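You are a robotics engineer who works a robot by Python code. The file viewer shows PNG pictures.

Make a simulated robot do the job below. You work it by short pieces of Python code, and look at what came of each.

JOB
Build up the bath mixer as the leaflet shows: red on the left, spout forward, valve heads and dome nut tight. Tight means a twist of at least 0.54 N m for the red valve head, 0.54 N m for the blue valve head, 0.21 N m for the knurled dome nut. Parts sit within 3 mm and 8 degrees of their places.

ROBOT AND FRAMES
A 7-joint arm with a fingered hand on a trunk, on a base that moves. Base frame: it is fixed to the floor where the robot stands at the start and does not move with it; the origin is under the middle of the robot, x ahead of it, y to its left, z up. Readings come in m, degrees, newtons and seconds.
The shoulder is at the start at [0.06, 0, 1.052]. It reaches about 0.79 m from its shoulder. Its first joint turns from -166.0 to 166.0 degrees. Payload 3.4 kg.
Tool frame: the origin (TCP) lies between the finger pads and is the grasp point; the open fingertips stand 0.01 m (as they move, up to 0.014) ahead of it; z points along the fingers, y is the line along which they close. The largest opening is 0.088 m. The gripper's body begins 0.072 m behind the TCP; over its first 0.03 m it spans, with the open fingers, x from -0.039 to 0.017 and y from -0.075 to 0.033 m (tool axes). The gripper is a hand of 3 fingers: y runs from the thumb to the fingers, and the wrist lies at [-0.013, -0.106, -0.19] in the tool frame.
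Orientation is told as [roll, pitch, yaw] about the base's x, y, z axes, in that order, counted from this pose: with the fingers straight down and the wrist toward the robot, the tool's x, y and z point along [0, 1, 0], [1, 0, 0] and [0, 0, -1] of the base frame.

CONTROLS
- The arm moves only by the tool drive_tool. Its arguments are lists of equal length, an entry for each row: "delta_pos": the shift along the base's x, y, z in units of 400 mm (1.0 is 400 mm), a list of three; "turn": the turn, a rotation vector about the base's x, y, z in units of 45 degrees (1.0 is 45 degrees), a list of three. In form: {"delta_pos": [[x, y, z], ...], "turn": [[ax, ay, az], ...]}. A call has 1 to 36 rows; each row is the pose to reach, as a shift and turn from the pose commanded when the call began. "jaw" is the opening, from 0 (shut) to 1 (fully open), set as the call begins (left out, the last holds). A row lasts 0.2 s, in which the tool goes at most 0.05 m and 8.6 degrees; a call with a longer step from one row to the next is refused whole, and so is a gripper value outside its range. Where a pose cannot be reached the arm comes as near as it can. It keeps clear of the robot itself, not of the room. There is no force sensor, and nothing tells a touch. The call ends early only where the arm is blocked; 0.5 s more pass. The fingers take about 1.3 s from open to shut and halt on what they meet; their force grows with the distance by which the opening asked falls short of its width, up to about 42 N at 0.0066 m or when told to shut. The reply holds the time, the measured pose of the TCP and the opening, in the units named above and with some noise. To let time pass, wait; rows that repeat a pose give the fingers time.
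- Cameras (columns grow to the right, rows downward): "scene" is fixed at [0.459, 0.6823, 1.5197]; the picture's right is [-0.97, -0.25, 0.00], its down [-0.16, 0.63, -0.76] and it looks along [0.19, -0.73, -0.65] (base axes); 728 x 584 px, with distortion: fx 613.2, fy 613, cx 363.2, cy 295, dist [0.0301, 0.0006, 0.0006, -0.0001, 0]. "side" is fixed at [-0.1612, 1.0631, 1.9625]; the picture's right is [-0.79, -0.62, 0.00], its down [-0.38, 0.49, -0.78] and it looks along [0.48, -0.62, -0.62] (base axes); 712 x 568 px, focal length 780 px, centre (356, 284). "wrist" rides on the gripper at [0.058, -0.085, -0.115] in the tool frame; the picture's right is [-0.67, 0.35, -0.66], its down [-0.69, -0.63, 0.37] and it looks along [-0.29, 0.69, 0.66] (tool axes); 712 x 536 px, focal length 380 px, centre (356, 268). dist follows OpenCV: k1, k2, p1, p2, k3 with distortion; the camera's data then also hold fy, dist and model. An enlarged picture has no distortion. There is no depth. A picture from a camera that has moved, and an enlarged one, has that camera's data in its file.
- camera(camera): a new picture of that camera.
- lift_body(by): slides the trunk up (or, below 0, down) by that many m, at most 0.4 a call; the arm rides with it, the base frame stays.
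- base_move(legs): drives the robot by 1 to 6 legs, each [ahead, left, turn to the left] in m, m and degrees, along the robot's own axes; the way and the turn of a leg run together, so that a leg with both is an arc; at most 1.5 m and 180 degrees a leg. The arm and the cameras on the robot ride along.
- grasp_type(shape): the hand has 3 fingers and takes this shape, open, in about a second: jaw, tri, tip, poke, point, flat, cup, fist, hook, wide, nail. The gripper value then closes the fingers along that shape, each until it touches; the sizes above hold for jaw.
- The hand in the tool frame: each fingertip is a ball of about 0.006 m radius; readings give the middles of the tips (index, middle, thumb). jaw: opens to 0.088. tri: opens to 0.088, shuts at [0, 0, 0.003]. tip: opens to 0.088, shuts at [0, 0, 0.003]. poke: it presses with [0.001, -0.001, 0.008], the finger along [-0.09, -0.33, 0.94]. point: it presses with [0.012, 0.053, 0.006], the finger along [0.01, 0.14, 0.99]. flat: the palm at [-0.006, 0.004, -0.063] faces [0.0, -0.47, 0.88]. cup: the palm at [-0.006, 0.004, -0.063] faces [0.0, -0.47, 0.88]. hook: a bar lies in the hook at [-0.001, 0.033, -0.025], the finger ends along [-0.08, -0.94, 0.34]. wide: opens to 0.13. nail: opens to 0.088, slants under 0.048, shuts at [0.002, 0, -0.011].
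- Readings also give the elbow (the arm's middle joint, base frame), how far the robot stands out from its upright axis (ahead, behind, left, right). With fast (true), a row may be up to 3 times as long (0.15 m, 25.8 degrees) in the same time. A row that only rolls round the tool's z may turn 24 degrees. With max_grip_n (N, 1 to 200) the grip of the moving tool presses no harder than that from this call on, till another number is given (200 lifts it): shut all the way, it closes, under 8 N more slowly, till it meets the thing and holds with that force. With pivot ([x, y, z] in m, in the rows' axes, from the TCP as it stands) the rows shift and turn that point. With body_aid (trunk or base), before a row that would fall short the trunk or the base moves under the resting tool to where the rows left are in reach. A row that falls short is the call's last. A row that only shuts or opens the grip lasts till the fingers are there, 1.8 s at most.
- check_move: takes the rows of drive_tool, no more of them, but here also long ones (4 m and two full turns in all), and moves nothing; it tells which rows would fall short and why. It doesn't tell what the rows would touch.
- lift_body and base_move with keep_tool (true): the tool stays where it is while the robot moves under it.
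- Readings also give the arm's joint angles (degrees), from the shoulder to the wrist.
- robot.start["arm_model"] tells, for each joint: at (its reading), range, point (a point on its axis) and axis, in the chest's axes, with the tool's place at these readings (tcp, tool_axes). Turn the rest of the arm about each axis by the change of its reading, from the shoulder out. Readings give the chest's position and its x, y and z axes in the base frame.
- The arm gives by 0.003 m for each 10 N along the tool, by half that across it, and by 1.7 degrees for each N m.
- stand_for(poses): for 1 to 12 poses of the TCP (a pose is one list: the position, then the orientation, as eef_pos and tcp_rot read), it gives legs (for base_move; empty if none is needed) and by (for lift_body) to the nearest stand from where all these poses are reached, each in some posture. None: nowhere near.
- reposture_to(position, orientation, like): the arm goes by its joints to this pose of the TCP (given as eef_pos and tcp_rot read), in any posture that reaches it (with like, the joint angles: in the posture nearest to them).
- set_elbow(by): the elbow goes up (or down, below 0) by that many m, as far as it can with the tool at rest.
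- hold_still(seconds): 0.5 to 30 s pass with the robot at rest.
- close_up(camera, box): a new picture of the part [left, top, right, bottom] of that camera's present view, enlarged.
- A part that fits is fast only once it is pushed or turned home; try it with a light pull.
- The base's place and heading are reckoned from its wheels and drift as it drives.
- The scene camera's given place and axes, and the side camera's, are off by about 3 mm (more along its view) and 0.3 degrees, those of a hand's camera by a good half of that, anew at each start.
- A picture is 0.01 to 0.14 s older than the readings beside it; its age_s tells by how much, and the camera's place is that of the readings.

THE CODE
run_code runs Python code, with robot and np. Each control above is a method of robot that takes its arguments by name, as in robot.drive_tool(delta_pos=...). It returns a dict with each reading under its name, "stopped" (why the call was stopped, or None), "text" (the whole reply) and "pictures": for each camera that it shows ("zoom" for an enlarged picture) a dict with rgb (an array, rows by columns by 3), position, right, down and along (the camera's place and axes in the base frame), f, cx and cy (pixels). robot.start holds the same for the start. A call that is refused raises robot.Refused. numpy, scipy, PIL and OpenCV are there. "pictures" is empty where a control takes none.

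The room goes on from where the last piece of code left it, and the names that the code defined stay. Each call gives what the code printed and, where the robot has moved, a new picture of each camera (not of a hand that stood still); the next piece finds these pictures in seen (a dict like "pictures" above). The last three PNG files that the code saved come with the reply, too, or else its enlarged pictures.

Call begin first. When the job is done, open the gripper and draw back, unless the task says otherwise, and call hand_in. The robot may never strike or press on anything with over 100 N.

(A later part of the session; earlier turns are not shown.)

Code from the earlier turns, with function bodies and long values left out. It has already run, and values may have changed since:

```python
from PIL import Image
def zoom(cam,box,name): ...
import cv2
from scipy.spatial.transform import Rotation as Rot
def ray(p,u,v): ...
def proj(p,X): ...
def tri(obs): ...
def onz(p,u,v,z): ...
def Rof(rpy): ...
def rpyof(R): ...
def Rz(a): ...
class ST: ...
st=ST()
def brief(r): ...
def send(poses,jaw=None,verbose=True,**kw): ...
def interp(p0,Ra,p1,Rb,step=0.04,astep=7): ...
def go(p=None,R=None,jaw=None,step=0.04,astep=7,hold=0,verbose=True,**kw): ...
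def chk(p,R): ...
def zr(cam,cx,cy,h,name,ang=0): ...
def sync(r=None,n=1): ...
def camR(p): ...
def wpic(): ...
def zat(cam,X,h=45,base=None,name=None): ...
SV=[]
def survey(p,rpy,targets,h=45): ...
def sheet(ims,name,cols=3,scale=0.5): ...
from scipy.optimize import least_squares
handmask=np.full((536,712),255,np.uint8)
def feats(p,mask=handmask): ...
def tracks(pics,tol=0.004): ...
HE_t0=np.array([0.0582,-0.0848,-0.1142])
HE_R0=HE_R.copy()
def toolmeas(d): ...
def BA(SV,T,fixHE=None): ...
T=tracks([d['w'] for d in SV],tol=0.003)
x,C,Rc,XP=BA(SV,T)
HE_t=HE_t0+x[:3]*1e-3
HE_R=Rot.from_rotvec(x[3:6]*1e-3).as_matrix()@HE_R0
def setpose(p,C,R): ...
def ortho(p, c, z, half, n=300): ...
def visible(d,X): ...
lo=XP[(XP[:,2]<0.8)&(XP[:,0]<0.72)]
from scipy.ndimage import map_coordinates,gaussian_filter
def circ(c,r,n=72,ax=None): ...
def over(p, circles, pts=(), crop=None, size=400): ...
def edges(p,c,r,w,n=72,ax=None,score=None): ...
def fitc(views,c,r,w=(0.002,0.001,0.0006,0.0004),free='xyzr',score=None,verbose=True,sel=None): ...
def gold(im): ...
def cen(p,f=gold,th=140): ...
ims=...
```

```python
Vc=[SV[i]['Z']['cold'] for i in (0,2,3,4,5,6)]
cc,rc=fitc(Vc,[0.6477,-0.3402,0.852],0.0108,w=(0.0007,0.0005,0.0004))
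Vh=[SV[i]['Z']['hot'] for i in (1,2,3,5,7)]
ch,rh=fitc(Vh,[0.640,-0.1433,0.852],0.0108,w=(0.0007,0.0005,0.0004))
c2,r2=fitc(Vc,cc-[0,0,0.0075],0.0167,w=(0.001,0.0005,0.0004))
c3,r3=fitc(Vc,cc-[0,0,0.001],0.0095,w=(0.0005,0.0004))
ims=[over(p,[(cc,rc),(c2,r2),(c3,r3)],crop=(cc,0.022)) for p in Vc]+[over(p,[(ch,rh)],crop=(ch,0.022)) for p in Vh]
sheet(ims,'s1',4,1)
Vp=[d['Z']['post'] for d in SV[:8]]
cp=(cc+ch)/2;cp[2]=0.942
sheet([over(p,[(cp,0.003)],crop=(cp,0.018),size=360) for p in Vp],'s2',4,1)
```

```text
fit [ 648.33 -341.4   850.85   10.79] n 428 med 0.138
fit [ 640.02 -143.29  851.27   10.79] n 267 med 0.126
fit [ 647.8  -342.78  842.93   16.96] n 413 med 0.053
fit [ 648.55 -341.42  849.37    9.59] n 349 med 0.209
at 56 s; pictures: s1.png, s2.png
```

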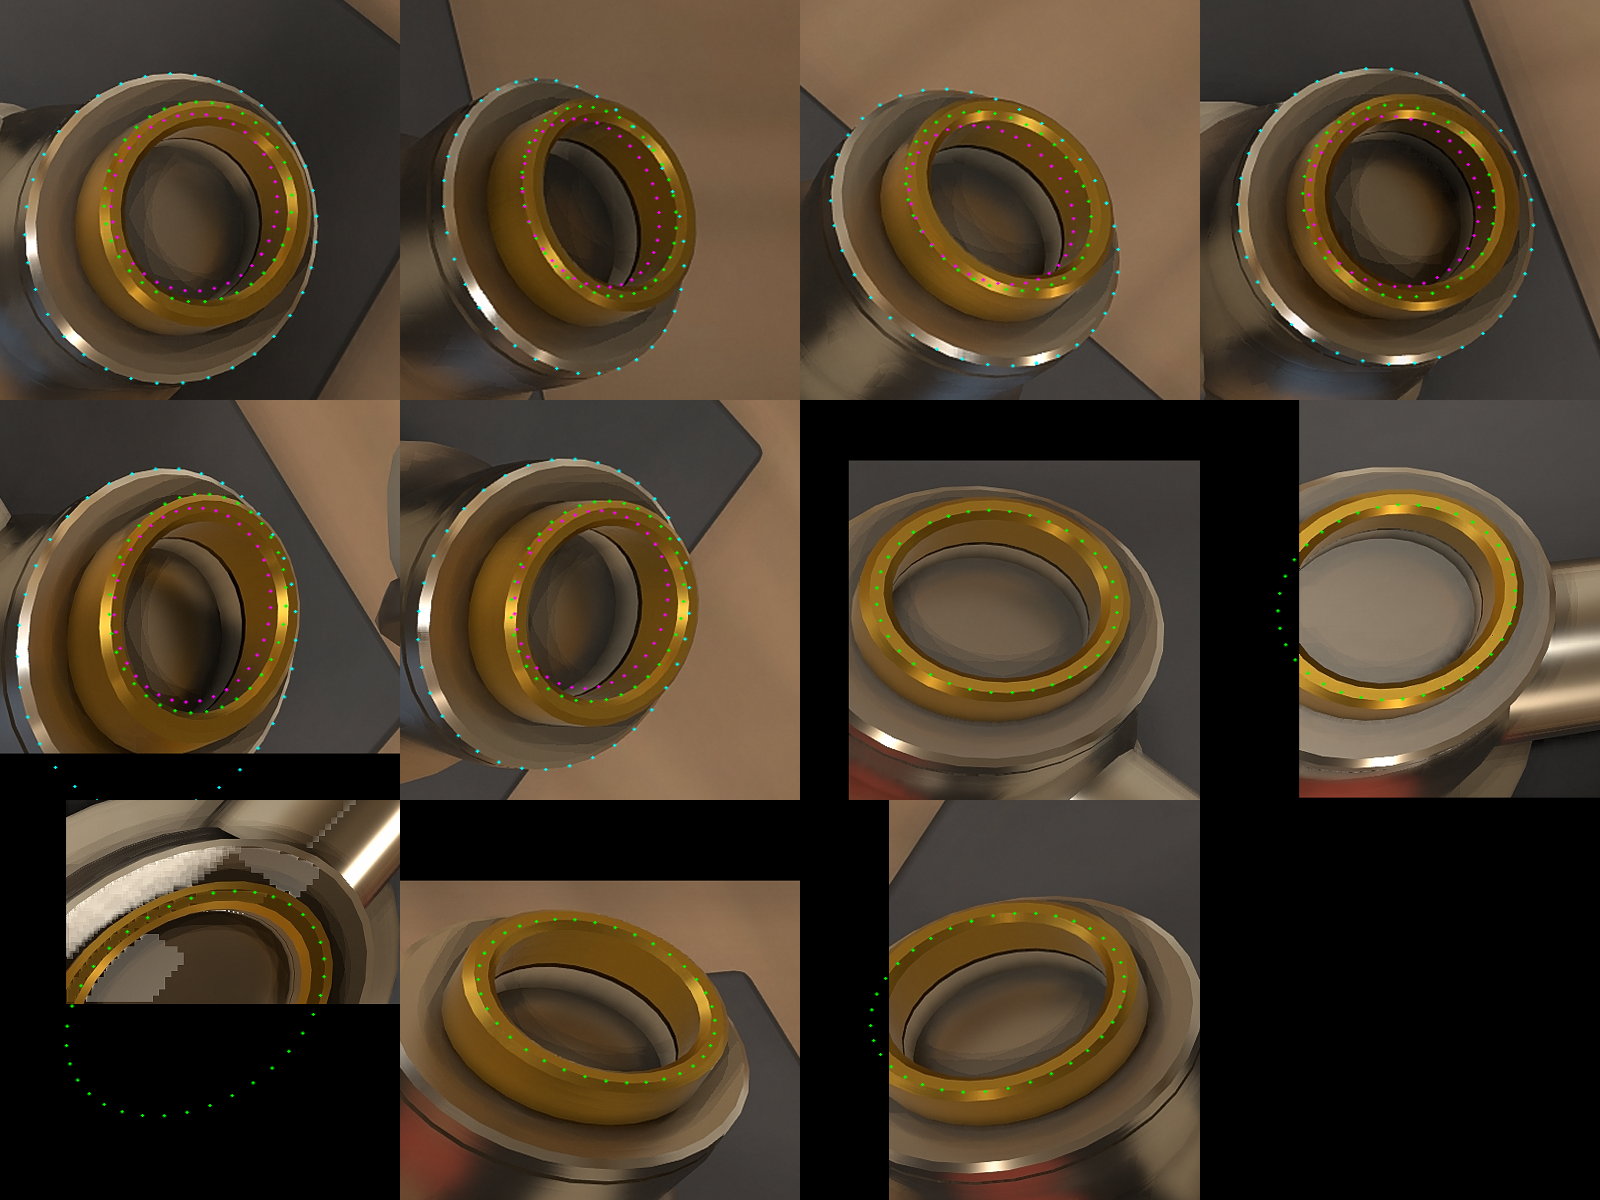

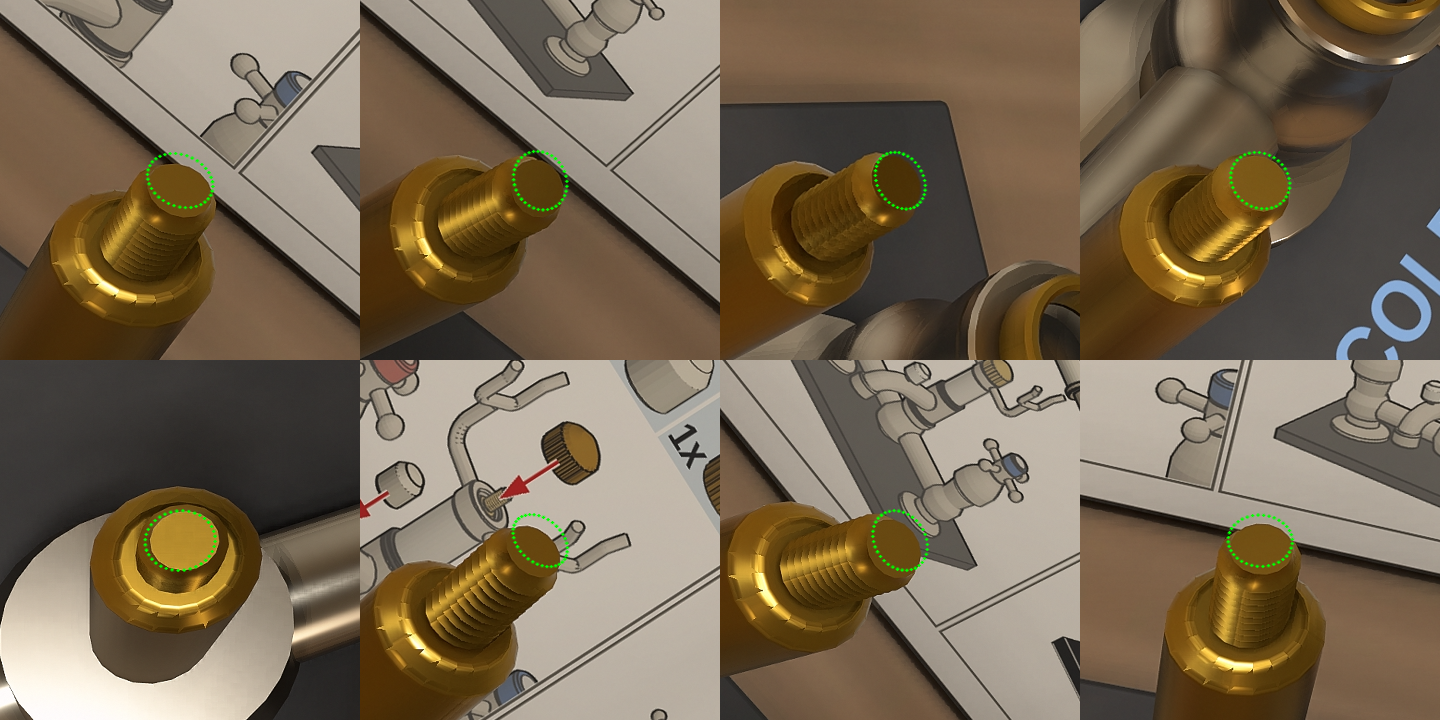

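```python
cold=c2.copy()
hot,r_=fitc(Vh,[0.640,-0.1428,0.843],0.017,w=(0.001,0.0005,0.0004))
cc,rc=fitc(Vc,[cold[0],cold[1],0.851],0.0108,w=(0.0004,0.0003))
post,rp=fitc(Vp,[0.6439,-0.2428,0.941],0.0028,w=(0.0006,0.0004,0.0003))
p2,rp2=fitc(Vp,[post[0],post[1],0.926],0.008,w=(0.001,0.0005,0.0003))
ims=[over(p,[(cc,rc),(cold,0.017),(cc-[0,0,.0012],0.0095),(cc-[0,0,.0012],0.012)],crop=(cc,0.022),size=360) for p in Vc[:4]]+[over(p,[([hot[0],hot[1],cc[2]],rc),(hot,0.017)],crop=(ch,0.022),size=360) for p in Vh[:4]]
ims+=[over(p,[(post,rp),(p2,rp2)],crop=(cp,0.022),size=360) for p in Vp[::2]]
sheet(ims,'s1',4,1)
def views(X,maxd=0.36,S=None):
    L=[d for d in (S or SV) if visible(d,X) and np.linalg.norm(d['W']['position']-X)<maxd]
    L.sort(key=lambda d:np.linalg.norm(d['W']['position']-X));return [d['W'] for d in L]
G=dict(j1=[0.785,0.166,0.77],j2=[0.515,-0.04,0.77],r1=[0.587,0.234,0.764],r2=[0.53,0.225,0.764])
ims=[]
for k,X in G.items():
    V=views(np.array(X))[:5];ims+=[ortho(p,X,X[2],0.03) for p in V]+[np.zeros((300,300,3),np.uint8)]*(5-len(V))
sheet(ims,'s2',5,1)
```

```text
fit [ 640.46 -142.87  842.6    16.96] n 252 med 0.079
fit [ 647.58 -342.25  851.53   10.78] n 369 med 0.092
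fit [ 644.12 -242.84  940.6     2.97] n 575 med 0.077
fit [ 644.05 -242.83  924.53    7.92] n 553 med 0.096
at 56 s; pictures: s1.png, s2.png
```

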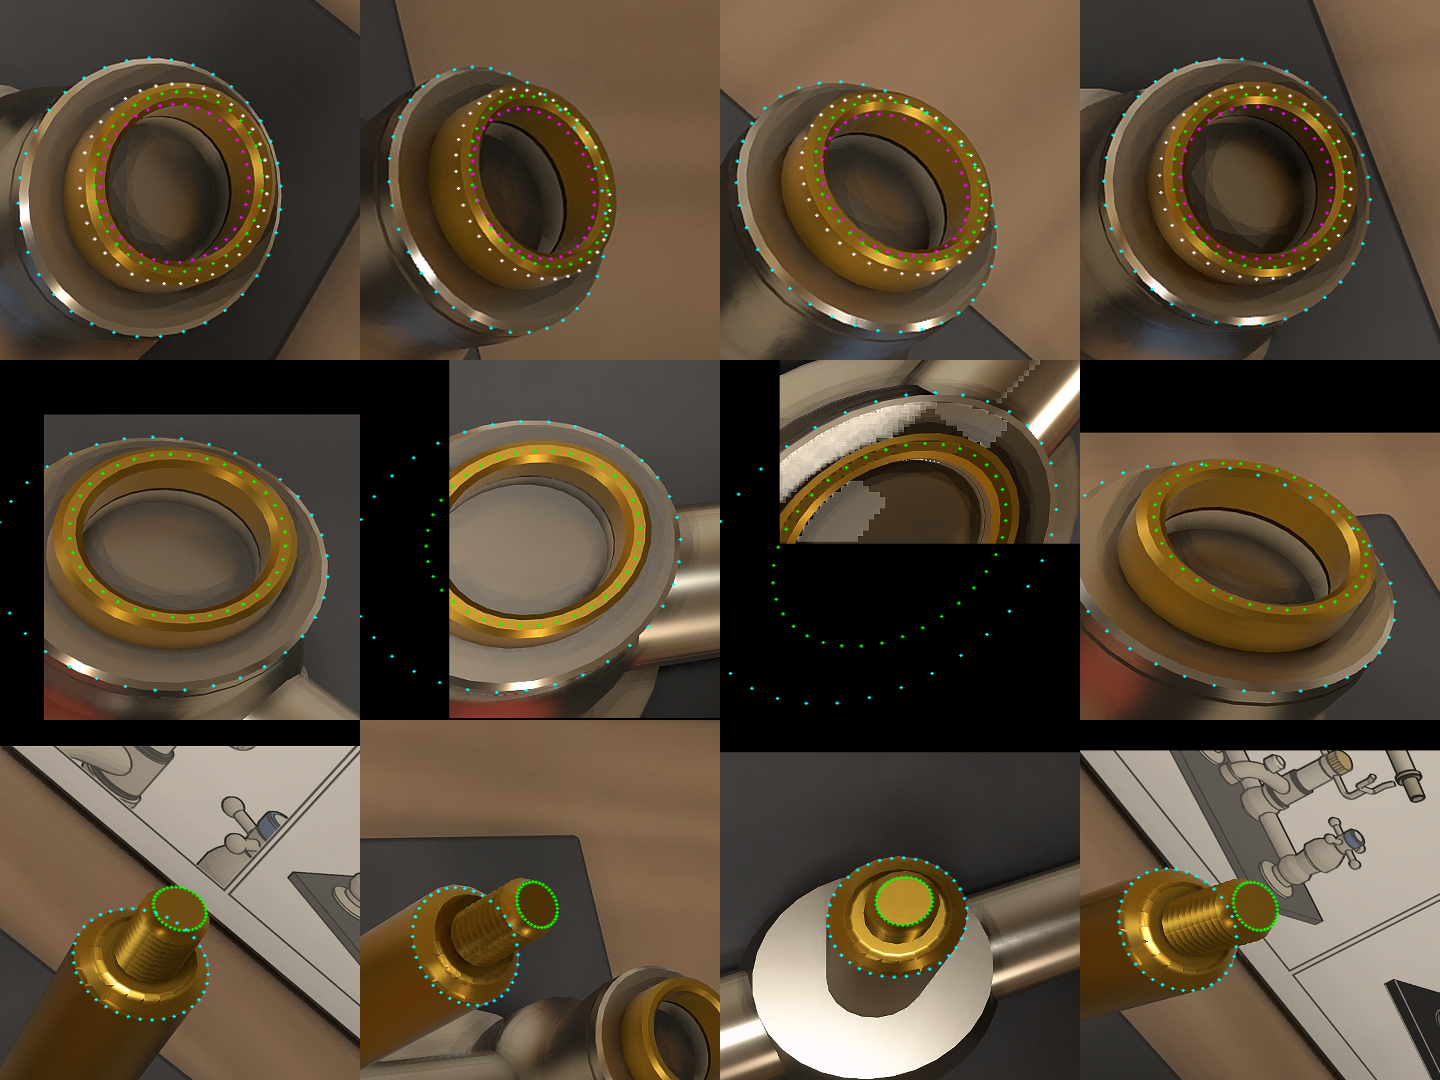

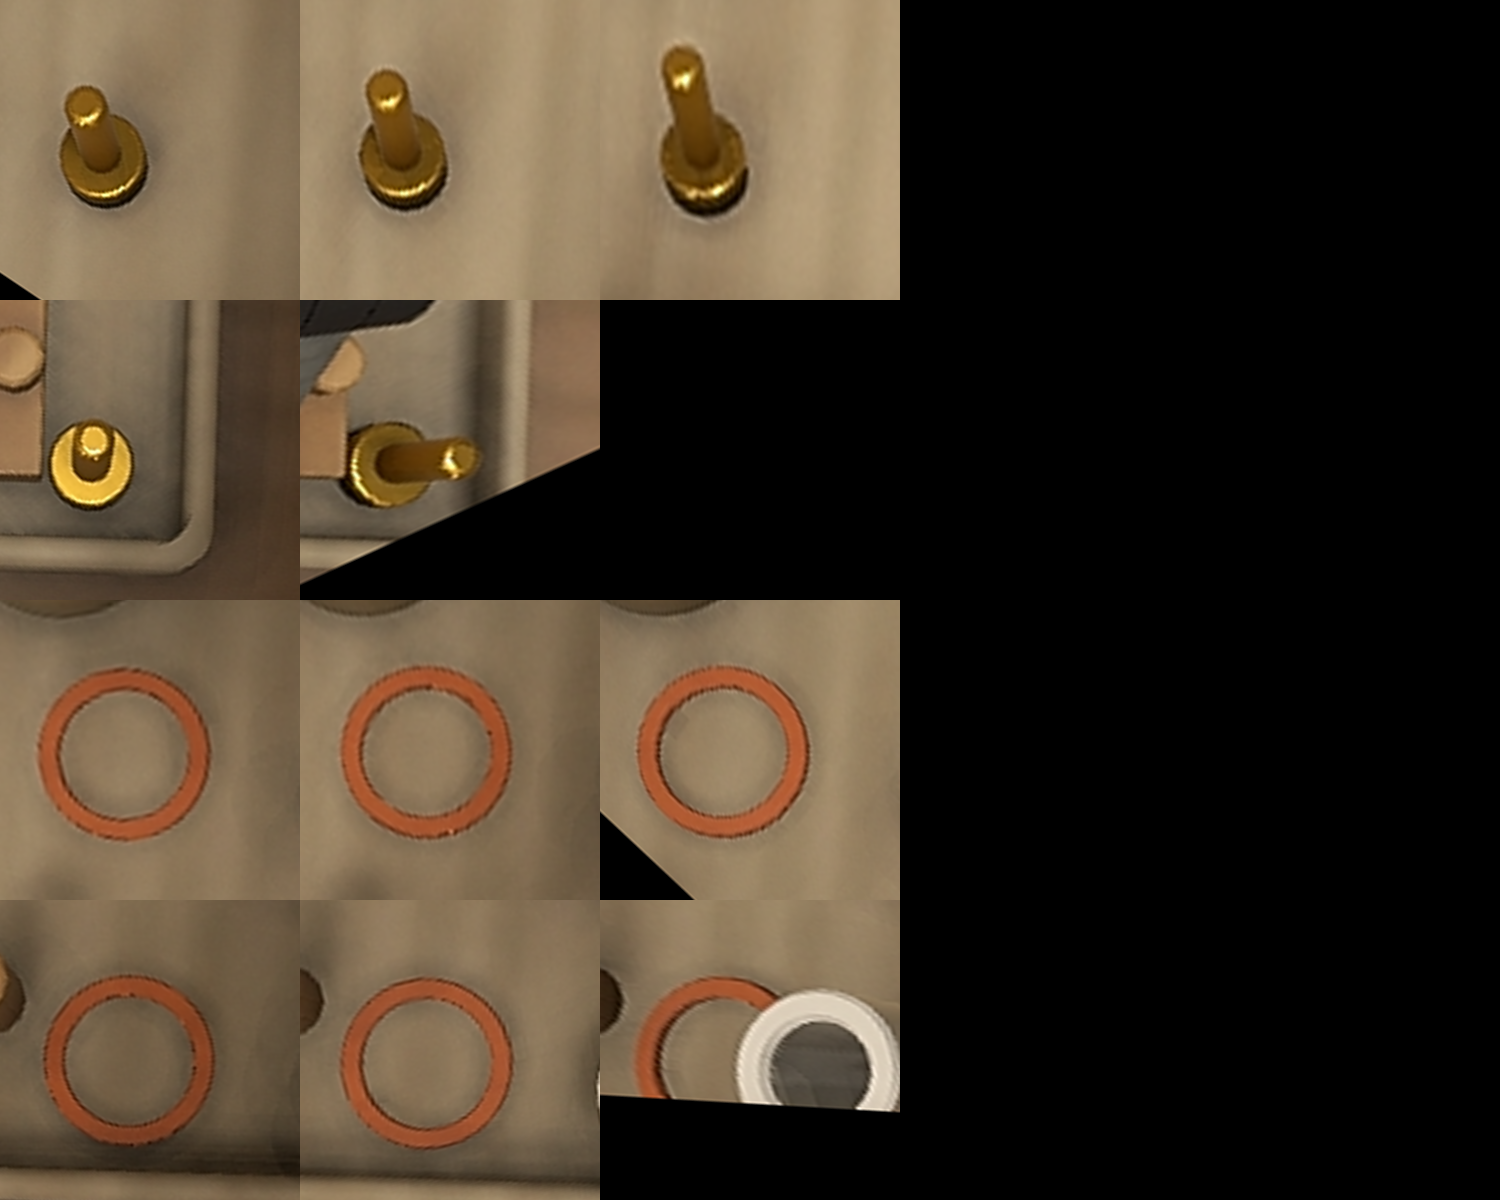

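```python
def red(im): return (im[...,0]-im[...,1])/(im[...,0]+10)*200
def nred(im): return -red(im)
V=views(np.array(G['r1']));r1,_=fitc(V,[0.586,0.239,0.7645],0.017,score=red);r1i,_=fitc(V,r1,0.013,score=nred,w=(0.001,0.0005))
V=views(np.array(G['r2']))[:2]+[SV[10]['W']];r2,_=fitc(V,[0.5275,0.2295,0.7645],0.017,score=red)
ims=[]
V=views(np.array(G['j1']));j1,rj=fitc(V,[0.783,0.1755,0.77],0.0082,score=gold,w=(0.001,0.0005))
X,e=tri([(V[0],*proj(V[0],[0.785+0.03-106*2e-4,0.166+0.03-87*2e-4,0.77])),(V[2],*proj(V[2],[0.785+0.03-63*2e-4,0.166+0.03-83*2e-4,0.77]))]);print(X,e)
V2=views(np.array(G['j2']))
X2,e=tri([(V2[0],*proj(V2[0],[0.515+0.03-140*2e-4,-0.04+0.03-94*2e-4,0.77])),(V2[1],*proj(V2[1],[0.515+0.03-159*2e-4,-0.04+0.03-162*2e-4,0.77]))]);print(X2,e)
j2,rj2=fitc(V2,[X2[0],X2[1],0.77],0.0082,score=gold,w=(0.001,0.0005))
ims=[over(p,[(j1,rj),([j1[0],j1[1],X2[2]],0.003),([j1[0],j1[1],0.763],0.008)],crop=(j1+[0,0,0.008],0.022),size=300) for p in V]+[over(p,[(j2,rj),(X2,0.003)],crop=(j2+[0,0,0.008],0.022),size=300) for p in V2]
sheet(ims,'s1',5,1)
G2=dict(sleeve=[0.53,0.185,0.80],rcap=[0.5785,0.19,0.779],bcap=[0.72,0.158,0.779],sh1=[0.637,0.248,0.805],sh2=[0.548,0.105,0.805],o1=[0.676,-0.015,0.773],hub=[0.645,0.03,0.80]) 
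ims=[]
for k,X in G2.items():
    V=views(np.array(X))[:6];ims+=[ortho(p,X,X[2],0.03,200) for p in V]+[np.zeros((200,200,3),np.uint8)]*(6-len(V))
sheet(ims,'s2',6,1)
```

```text
fit [585.46 238.34 766.93  17.12] n 216 med 0.055
fit [585.48 238.34 766.78  12.55] n 216 med 0.042
fit [527.34 229.04 766.06  17.08] n 176 med 0.097
fit [784.32 175.72 767.07   9.01] n 208 med 0.151
[0.7832 0.175  0.7924] [0.0, 0.0]
[ 0.5119 -0.0282  0.7918] [0.0001, 0.0001]
fit [512.08 -28.24 769.23   8.94] n 141 med 0.086
at 56 s; pictures: s1.png, s2.png
```

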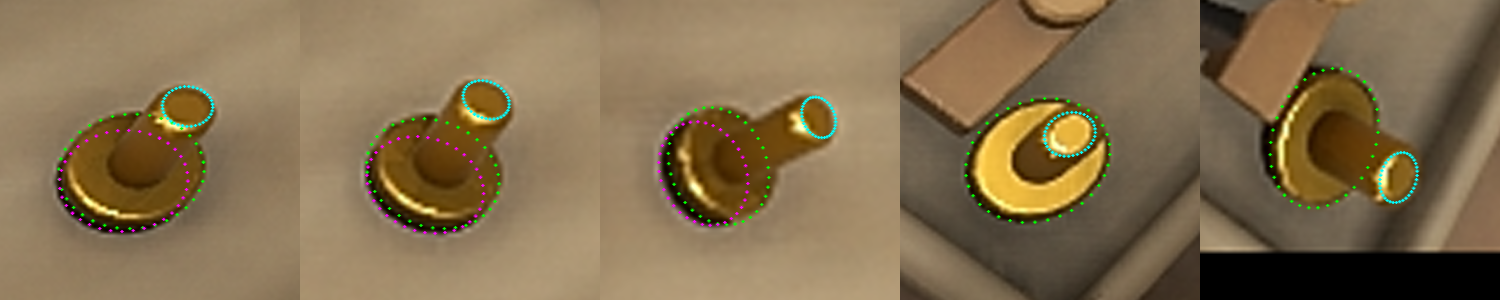

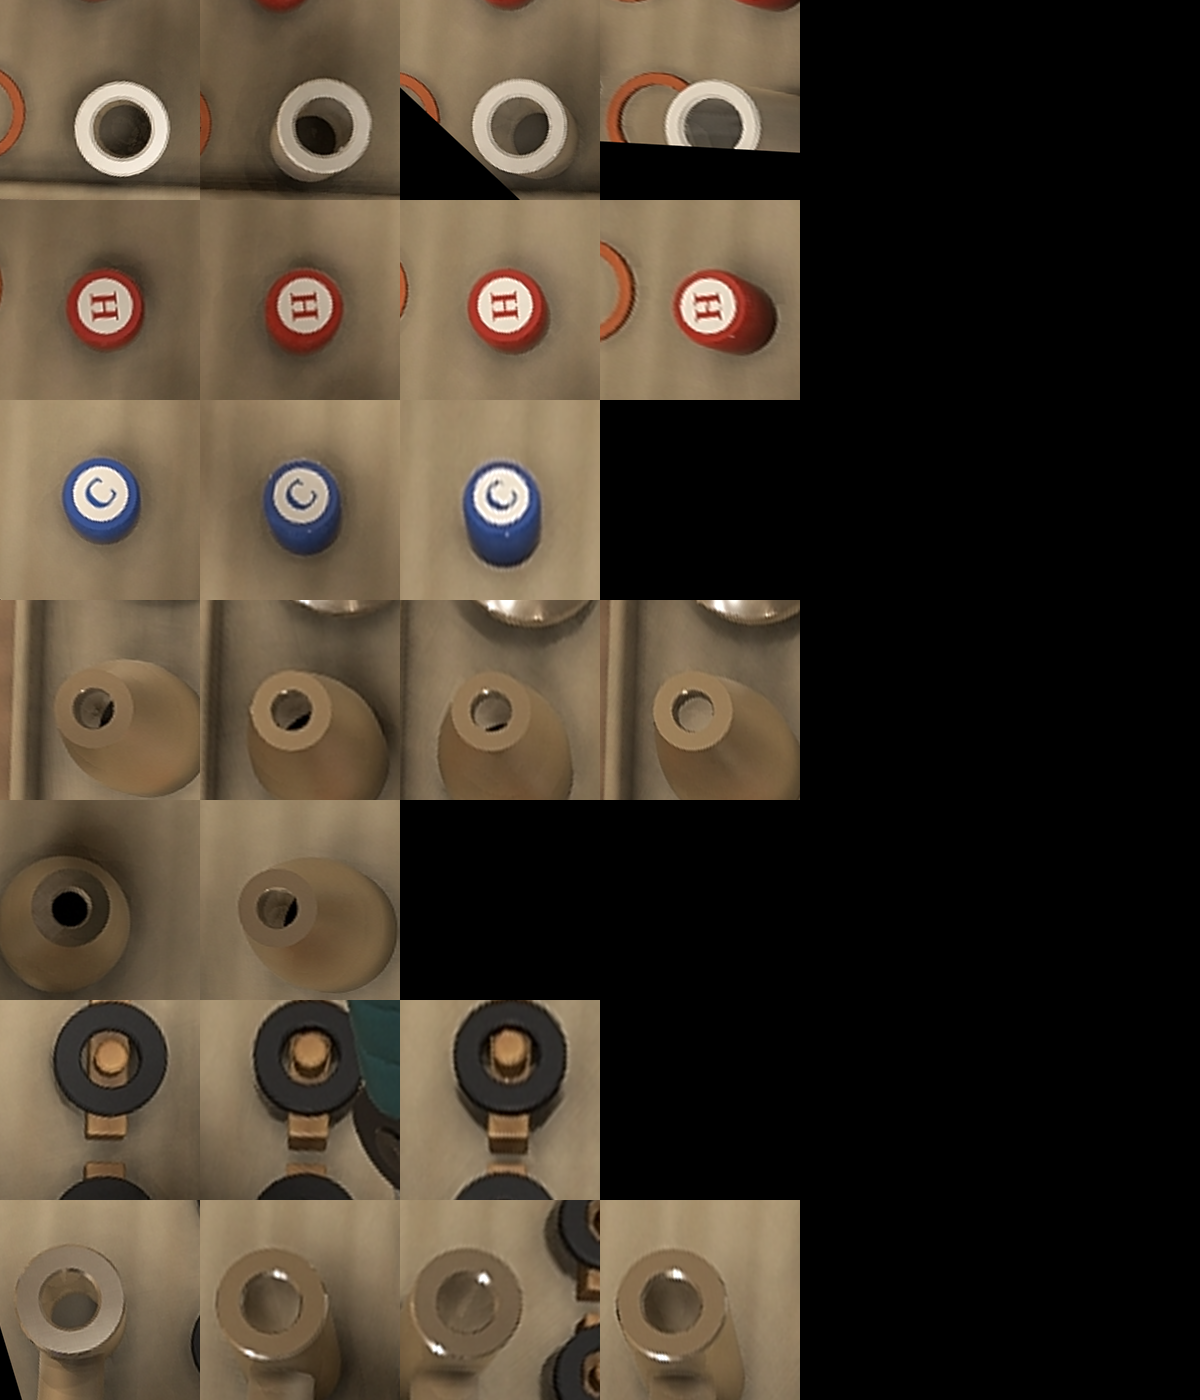

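```python
def o2w(X,u,v,half=0.03,n=200): return [X[0]+half-(v+.5)*2*half/n,X[1]+half-(u+.5)*2*half/n,X[2]]
P={}
for k,(u,v),r,nv in [('sleeve',(122,128),0.014,3),('rcap',(105,106),0.0085,4),('bcap',(101,94),0.0085,3),('sh1',(92,110),0.0118,4),('sh2',(73,108),0.0118,2),('o1',(110,57),0.017,3),('hub',(70,101),0.0162,4)]:
    X=G2[k];print(k,end=' ');P[k]=fitc(views(np.array(X))[:nv],o2w(X,u,v),r,w=(0.0015,0.001,0.0006))
go([0.6,0.0,1.05],[0,0,0]);go([0.45,-0.3,1.05],[0,0,0])
FX={c:robot.camera(camera=c)['pictures'][c] for c in ('scene','side')}
CL=dict(hot=(hot,0.017),cold=(cold,0.017),p2=(p2,0.008),r1=(r1,0.017),r2=(r2,0.017),**P)
FZ={c:{k:zat(c,v[0],48,FX[c]) for k,v in CL.items()} for c in FX}
for c in FX: sheet([over(FZ[c][k],[v],crop=(v[0],0.03),size=260) for k,v in CL.items()],'s_'+c,6,1)
```

```text
sleeve fit [521.47 178.34 804.63  13.85] n 216 med 0.077
rcap fit [577.08 188.48 777.86   8.27] n 288 med 0.094
bcap fit [722.41 157.88 777.24   8.29] n 216 med 0.066
sh1 fit [634.85 251.04 803.05  11.98] n 288 med 0.083
sh2 fit [546.28 113.51 801.73  11.97] n 143 med 0.047
o1 fit [688.2  -17.88 773.23  17.43] n 216 med 0.214
hub fit [645.26  39.08 798.78  16.09] n 288 med 0.185
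t=58.2 pos=[ 0.6014 -0.0006  1.0473] rot=[ 0.   0.2 -0.2] open=0.0879 stop=None q=[13.4, -4.5, 10.7, 114.8, 4.1, 32.9, -5.0]
t=61.2 pos=[ 0.4475 -0.3004  1.0488] rot=[ 0.   0.1 -0.2] open=0.0879 stop=None q=[29.8, 3.9, -33.7, 106.2, 41.1, 59.1, -81.1]
at 61 s; pictures: scene, wrist, side, s_scene.png, s_side.png
```

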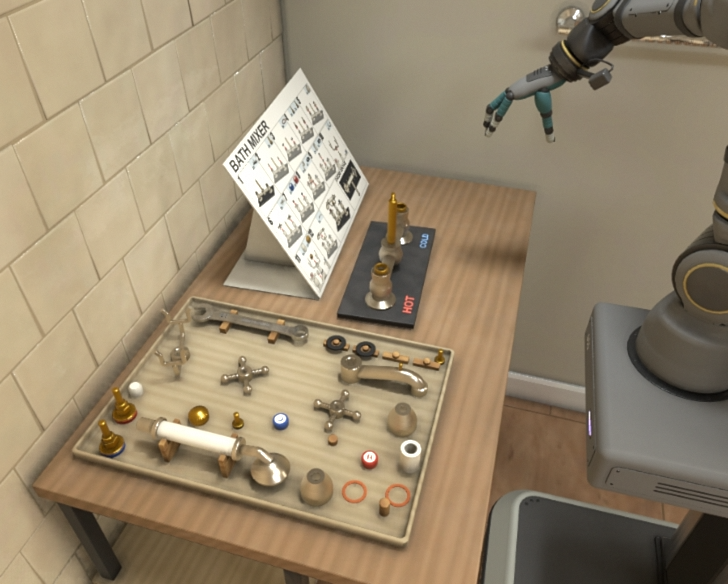

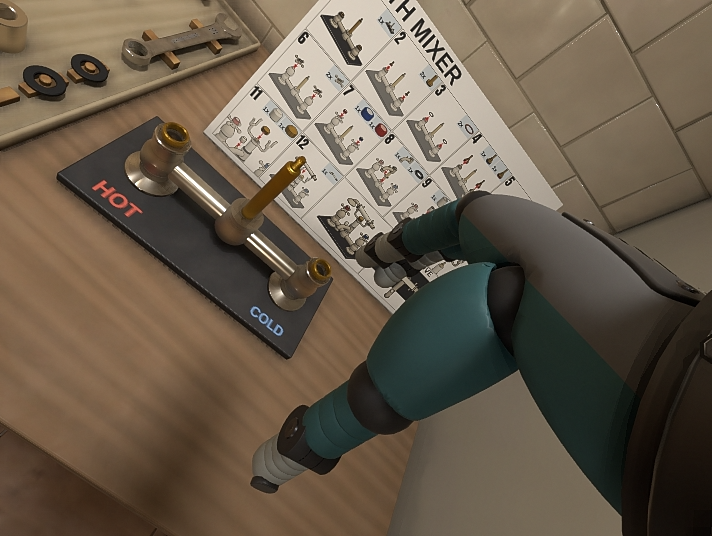

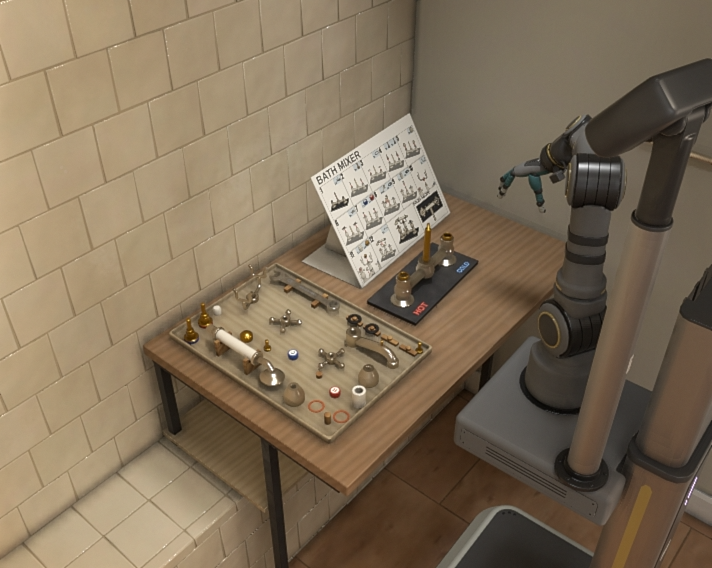

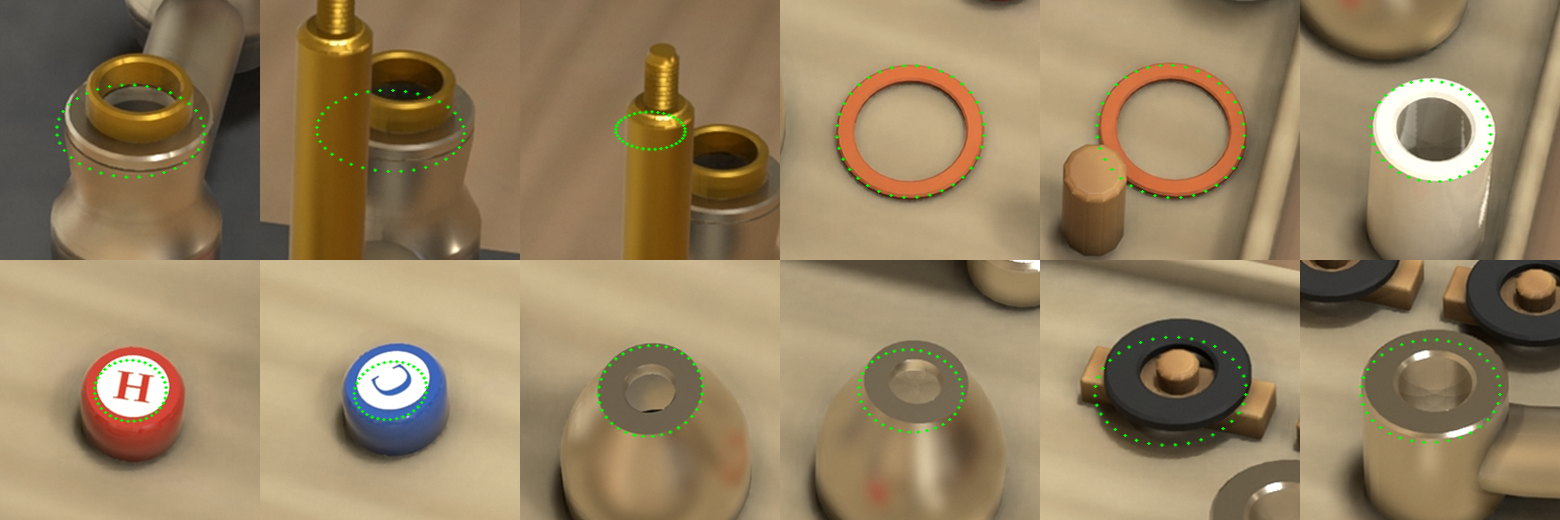

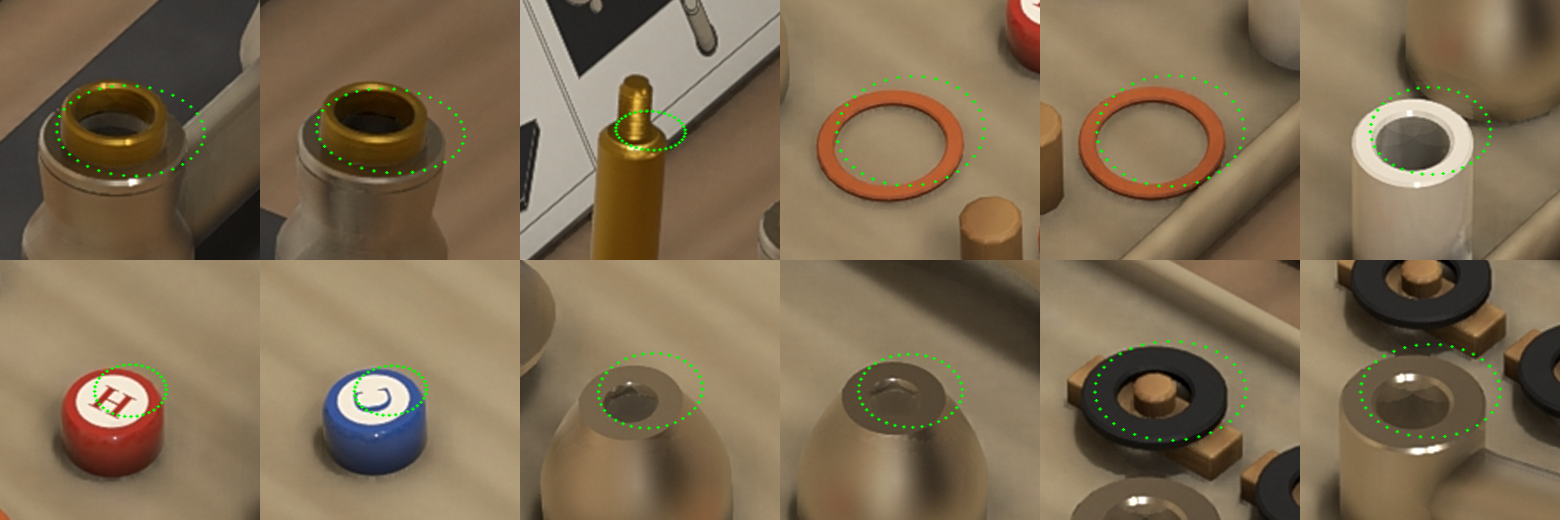

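```python
off=dict(scene=dict(hot=(7,-9),cold=(10,-10),p2=(10,-13),r1=(0,0),r2=(1,-2),sleeve=(0,-2),rcap=(3,-4),bcap=(5,-4),sh1=(0,0),sh2=(6,-8),hub=(5,-7)),
 side=dict(hot=(-17,10),cold=(-20,9),p2=(-19,10),r1=(-20,14),r2=(-19,12),sleeve=(-18,10),rcap=(-18,10),bcap=(-17,10),sh1=(-19,12),sh2=(-17,7),hub=(-17,10)))
FC={}
def fixcam(c,p,x=None):
    C,R=FC[c] if x is None else (FX[c]['position']+x[:3]*1e-3,Rot.from_rotvec(x[3:]*1e-3).as_matrix()@camR(FX[c]))
    q=setpose(p,C,R);return q
for c in FX:
    obs={}
    for k,o in off[c].items():
        p=FZ[c][k];X=CL[k][0];s=p['f']/((X-p['position'])@p['along'])*0.06/260;obs[k]=proj(p,X)+np.array(o)*s
    for it in range(3):
        f=lambda x:np.r_[np.concatenate([(proj(fixcam(c,FZ[c][k],x),CL[k][0])-o)*(2 if k in('hot','cold','p2') else 1) for k,o in obs.items()]),x/[4,4,4,6,6,6]]
        s=least_squares(f,np.zeros(6),loss='soft_l1');xx=s.x
        FC[c]=(FX[c]['position']+xx[:3]*1e-3,Rot.from_rotvec(xx[3:]*1e-3).as_matrix()@camR(FX[c]))
        if it==2:break
        for k in obs:
            p=fixcam(c,FZ[c][k]);E=edges(p,*CL[k],0.0012 if it==0 else 0.0008);uv=proj(p,circ(*CL[k]))
            d=least_squares(lambda y:np.sum((uv+y[:2]-E[0])*E[1],1)[E[2]]+y[2],np.zeros(3),loss='cauchy',f_scale=0.5).x
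            obs[k]=proj(p,CL[k][0])+d[:2]
    print(c,xx,np.round(s.fun[:-6].reshape(-1,2),1).tolist())
    sheet([over(fixcam(c,FZ[c][k]),[v],crop=(v[0],0.03),size=260) for k,v in CL.items()],'s_'+c,6,1)
```

```text
scene [-1.7588 -2.1366 -5.6922 -0.8843 -1.5294  3.7916] [[-1.0, -0.2], [0.1, -0.8], [1.1, 0.6], [1.4, -2.4], [0.4, 0.2], [0.3, -2.2], [-0.2, 0.7], [-1.4, 2.7], [0.1, -2.3], [-0.8, 2.7], [-0.3, 2.2]]
side [-0.1132 -5.1467  1.8025  0.3698  0.8668 -0.1604] [[-0.1, 0.2], [0.0, 0.5], [0.1, -0.7], [0.7, -1.0], [0.2, 0.5], [-0.2, -0.8], [0.1, 0.3], [-1.0, 0.7], [0.7, -0.7], [-0.5, 1.5], [-0.1, -0.4]]
at 61 s; pictures: s_scene.png, s_side.png
```

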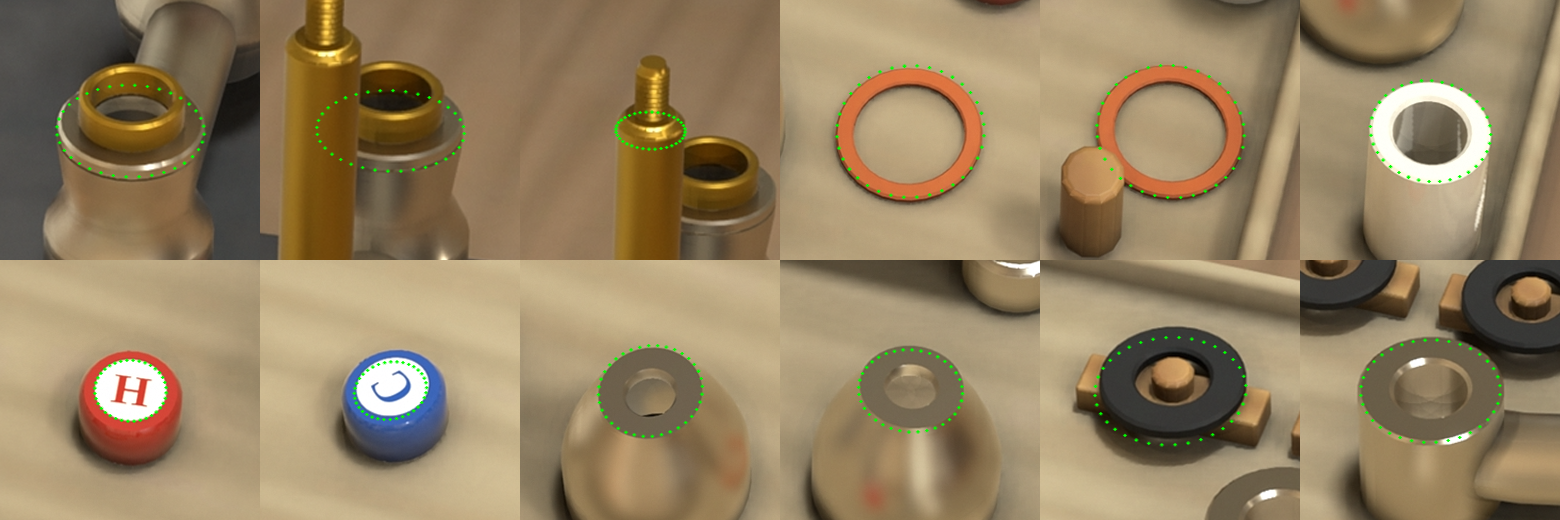

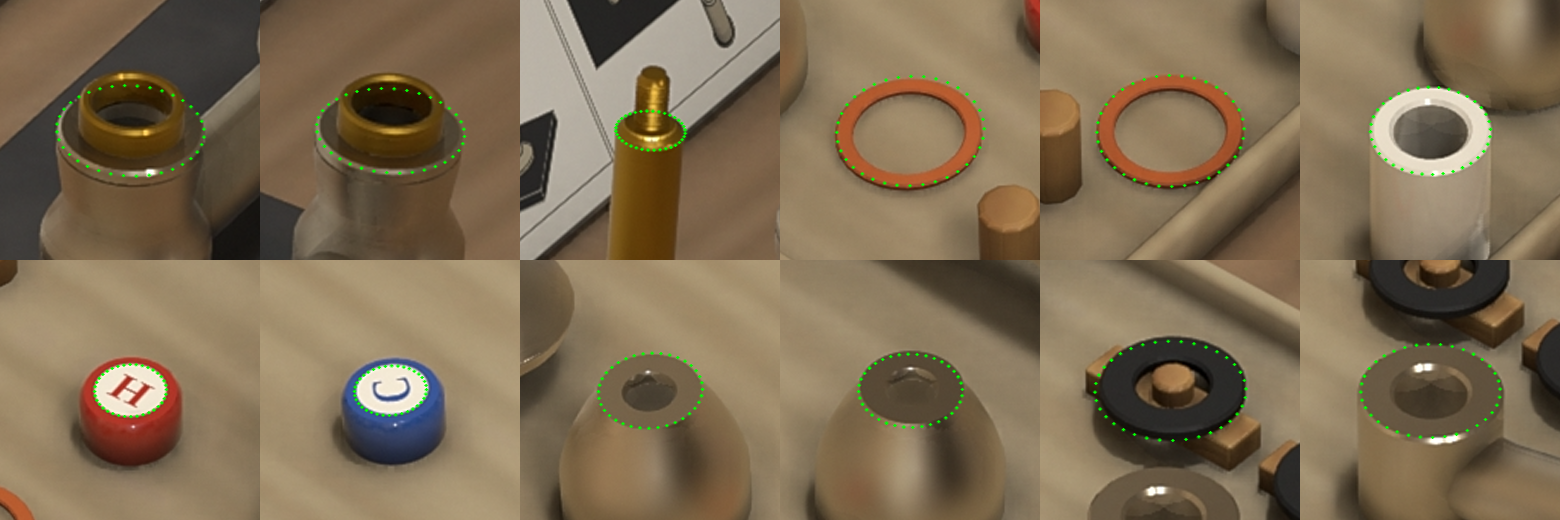

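```python
go([0.5,-0.05,1.05],[0,0,0]);go([0.56,0.1,0.95],[0,0,0])
def grip(w,n=2,**kw):
    r=send([(st.p,st.R)]*n,jaw=min(1,w/0.088),verbose=False,**kw);return r
def fz(c,X,h=48):
    p=fixcam(c,FX[c]);u,v=proj(p,X);return fixcam(c,zr(c,u,v,h,None))
ims=[]
for shp in ['jaw','tri','tip','nail']:
    r=robot.grasp_type(shape=shp);print(shp,r['opening'],r['fingertips'],r['eef_pos'])
    for w in (0.06,0.034,0.02,0.008):
        r=grip(w);print('  ',w,r['opening'],r['fingertips'])
        if w in(0.034,0.008):
            ims.append(over(fz('scene',st.p),[],[st.p],crop=(st.p+[0,0,0.01],0.05),size=380))
            ims.append(cv2.resize(zr('wrist',338,341,110,None)['rgb'][:,88:624],(380,380),interpolation=cv2.INTER_AREA))
sheet(ims,'s1',4,1)
```

```text
t=64.0 pos=[ 0.4985 -0.0469  1.0483] rot=[ 0.   0.2 -0.2] open=0.0879 stop=None q=[22.3, -25.6, 5.4, 133.4, 20.0, 38.0, -28.6]
t=65.6 pos=[0.5592 0.1001 0.9526] rot=[-0.1  0.2 -0.2] open=0.0879 stop=None q=[51.4, -3.1, 68.3, 130.7, -27.6, 17.0, 42.0]
jaw 0.0879 [[0.005, 0.0487, 0.0016], [-0.0089, 0.0503, 0.0038], [-0.0002, -0.0497, 0.0011]] [0.5592, 0.0998, 0.9525]
   0.06 0.0595 [[0.0048, 0.0343, 0.0038], [-0.0096, 0.0348, 0.004], [0.0, -0.0359, 0.0033]]
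   0.034 0.0341 [[0.0049, 0.0233, 0.0024], [-0.0093, 0.0228, 0.0025], [0.0002, -0.0226, 0.0021]]
   0.02 0.0189 [[0.0049, 0.0147, 0.0027], [-0.0091, 0.016, 0.0033], [-0.0005, -0.0145, 0.0015]]
   0.008 0.0061 [[0.0046, 0.0101, 0.0038], [-0.0092, 0.0104, 0.0034], [0.0002, -0.0097, 0.0031]]
tri 0.0828 [[0.0068, 0.0487, 0.0031], [-0.0072, 0.0484, 0.0041], [-0.0002, -0.0489, 0.0028]] [0.5592, 0.0998, 0.9525]
   0.06 0.0629 [[0.0067, 0.0363, 0.0038], [-0.0077, 0.0365, 0.0032], [0.0002, -0.0359, 0.0026]]
   0.034 0.0329 [[0.0071, 0.0224, 0.0032], [-0.0068, 0.0227, 0.0028], [0.0002, -0.0242, 0.0032]]
   0.02 0.018 [[0.0073, 0.0153, 0.0034], [-0.0067, 0.0156, 0.0029], [0.0005, -0.0161, 0.0035]]
   0.008 0.0082 [[0.0071, 0.0106, 0.0023], [-0.0071, 0.0095, 0.0036], [0.0003, -0.0088, 0.002]]
tip 0.0817 [[0.0005, 0.0478, 0.0015], [-0.0069, -0.0044, -0.0364], [-0.0001, -0.0488, 0.0022]] [0.5592, 0.0998, 0.9525]
   0.06 0.0626 [[0.0002, 0.0358, 0.0035], [-0.0068, -0.0024, -0.0386], [-0.0003, -0.0366, 0.0032]]
   0.034 0.0344 [[0.0002, 0.0231, 0.0027], [-0.0065, -0.0031, -0.0395], [0.0004, -0.0241, 0.0027]]
   0.02 0.0166 [[0.0, 0.0154, 0.0044], [-0.0065, -0.0031, -0.0395], [0.0, -0.0159, 0.0031]]
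   0.008 0.0085 [[0.0022, 0.0104, 0.0028], [-0.0084, -0.002, -0.0399], [-0.0002, -0.0102, 0.002]]
nail 0.0827 [[-0.0004, 0.0487, 0.0024], [-0.0084, -0.002, -0.0399], [0.0002, -0.0494, 0.0026]] [0.5592, 0.0998, 0.9525]
   0.06 0.0594 [[0.0001, 0.0354, -0.004], [-0.0072, -0.0037, -0.0407], [-0.0008, -0.036, -0.0042]]
   0.034 0.0343 [[0.001, 0.0228, -0.0105], [-0.0072, -0.0037, -0.0407], [0.0013, -0.0229, -0.0126]]
   0.02 0.02 [[0.0019, 0.0161, -0.0115], [-0.0072, -0.0023, -0.0389], [0.0021, -0.0153, -0.011]]
   0.008 0.0081 [[0.0026, 0.0098, -0.0106], [-0.0082, -0.0031, -0.0395], [0.0015, -0.0114, -0.0111]]
at 91 s; pictures: scene, wrist, side, s1.png
```

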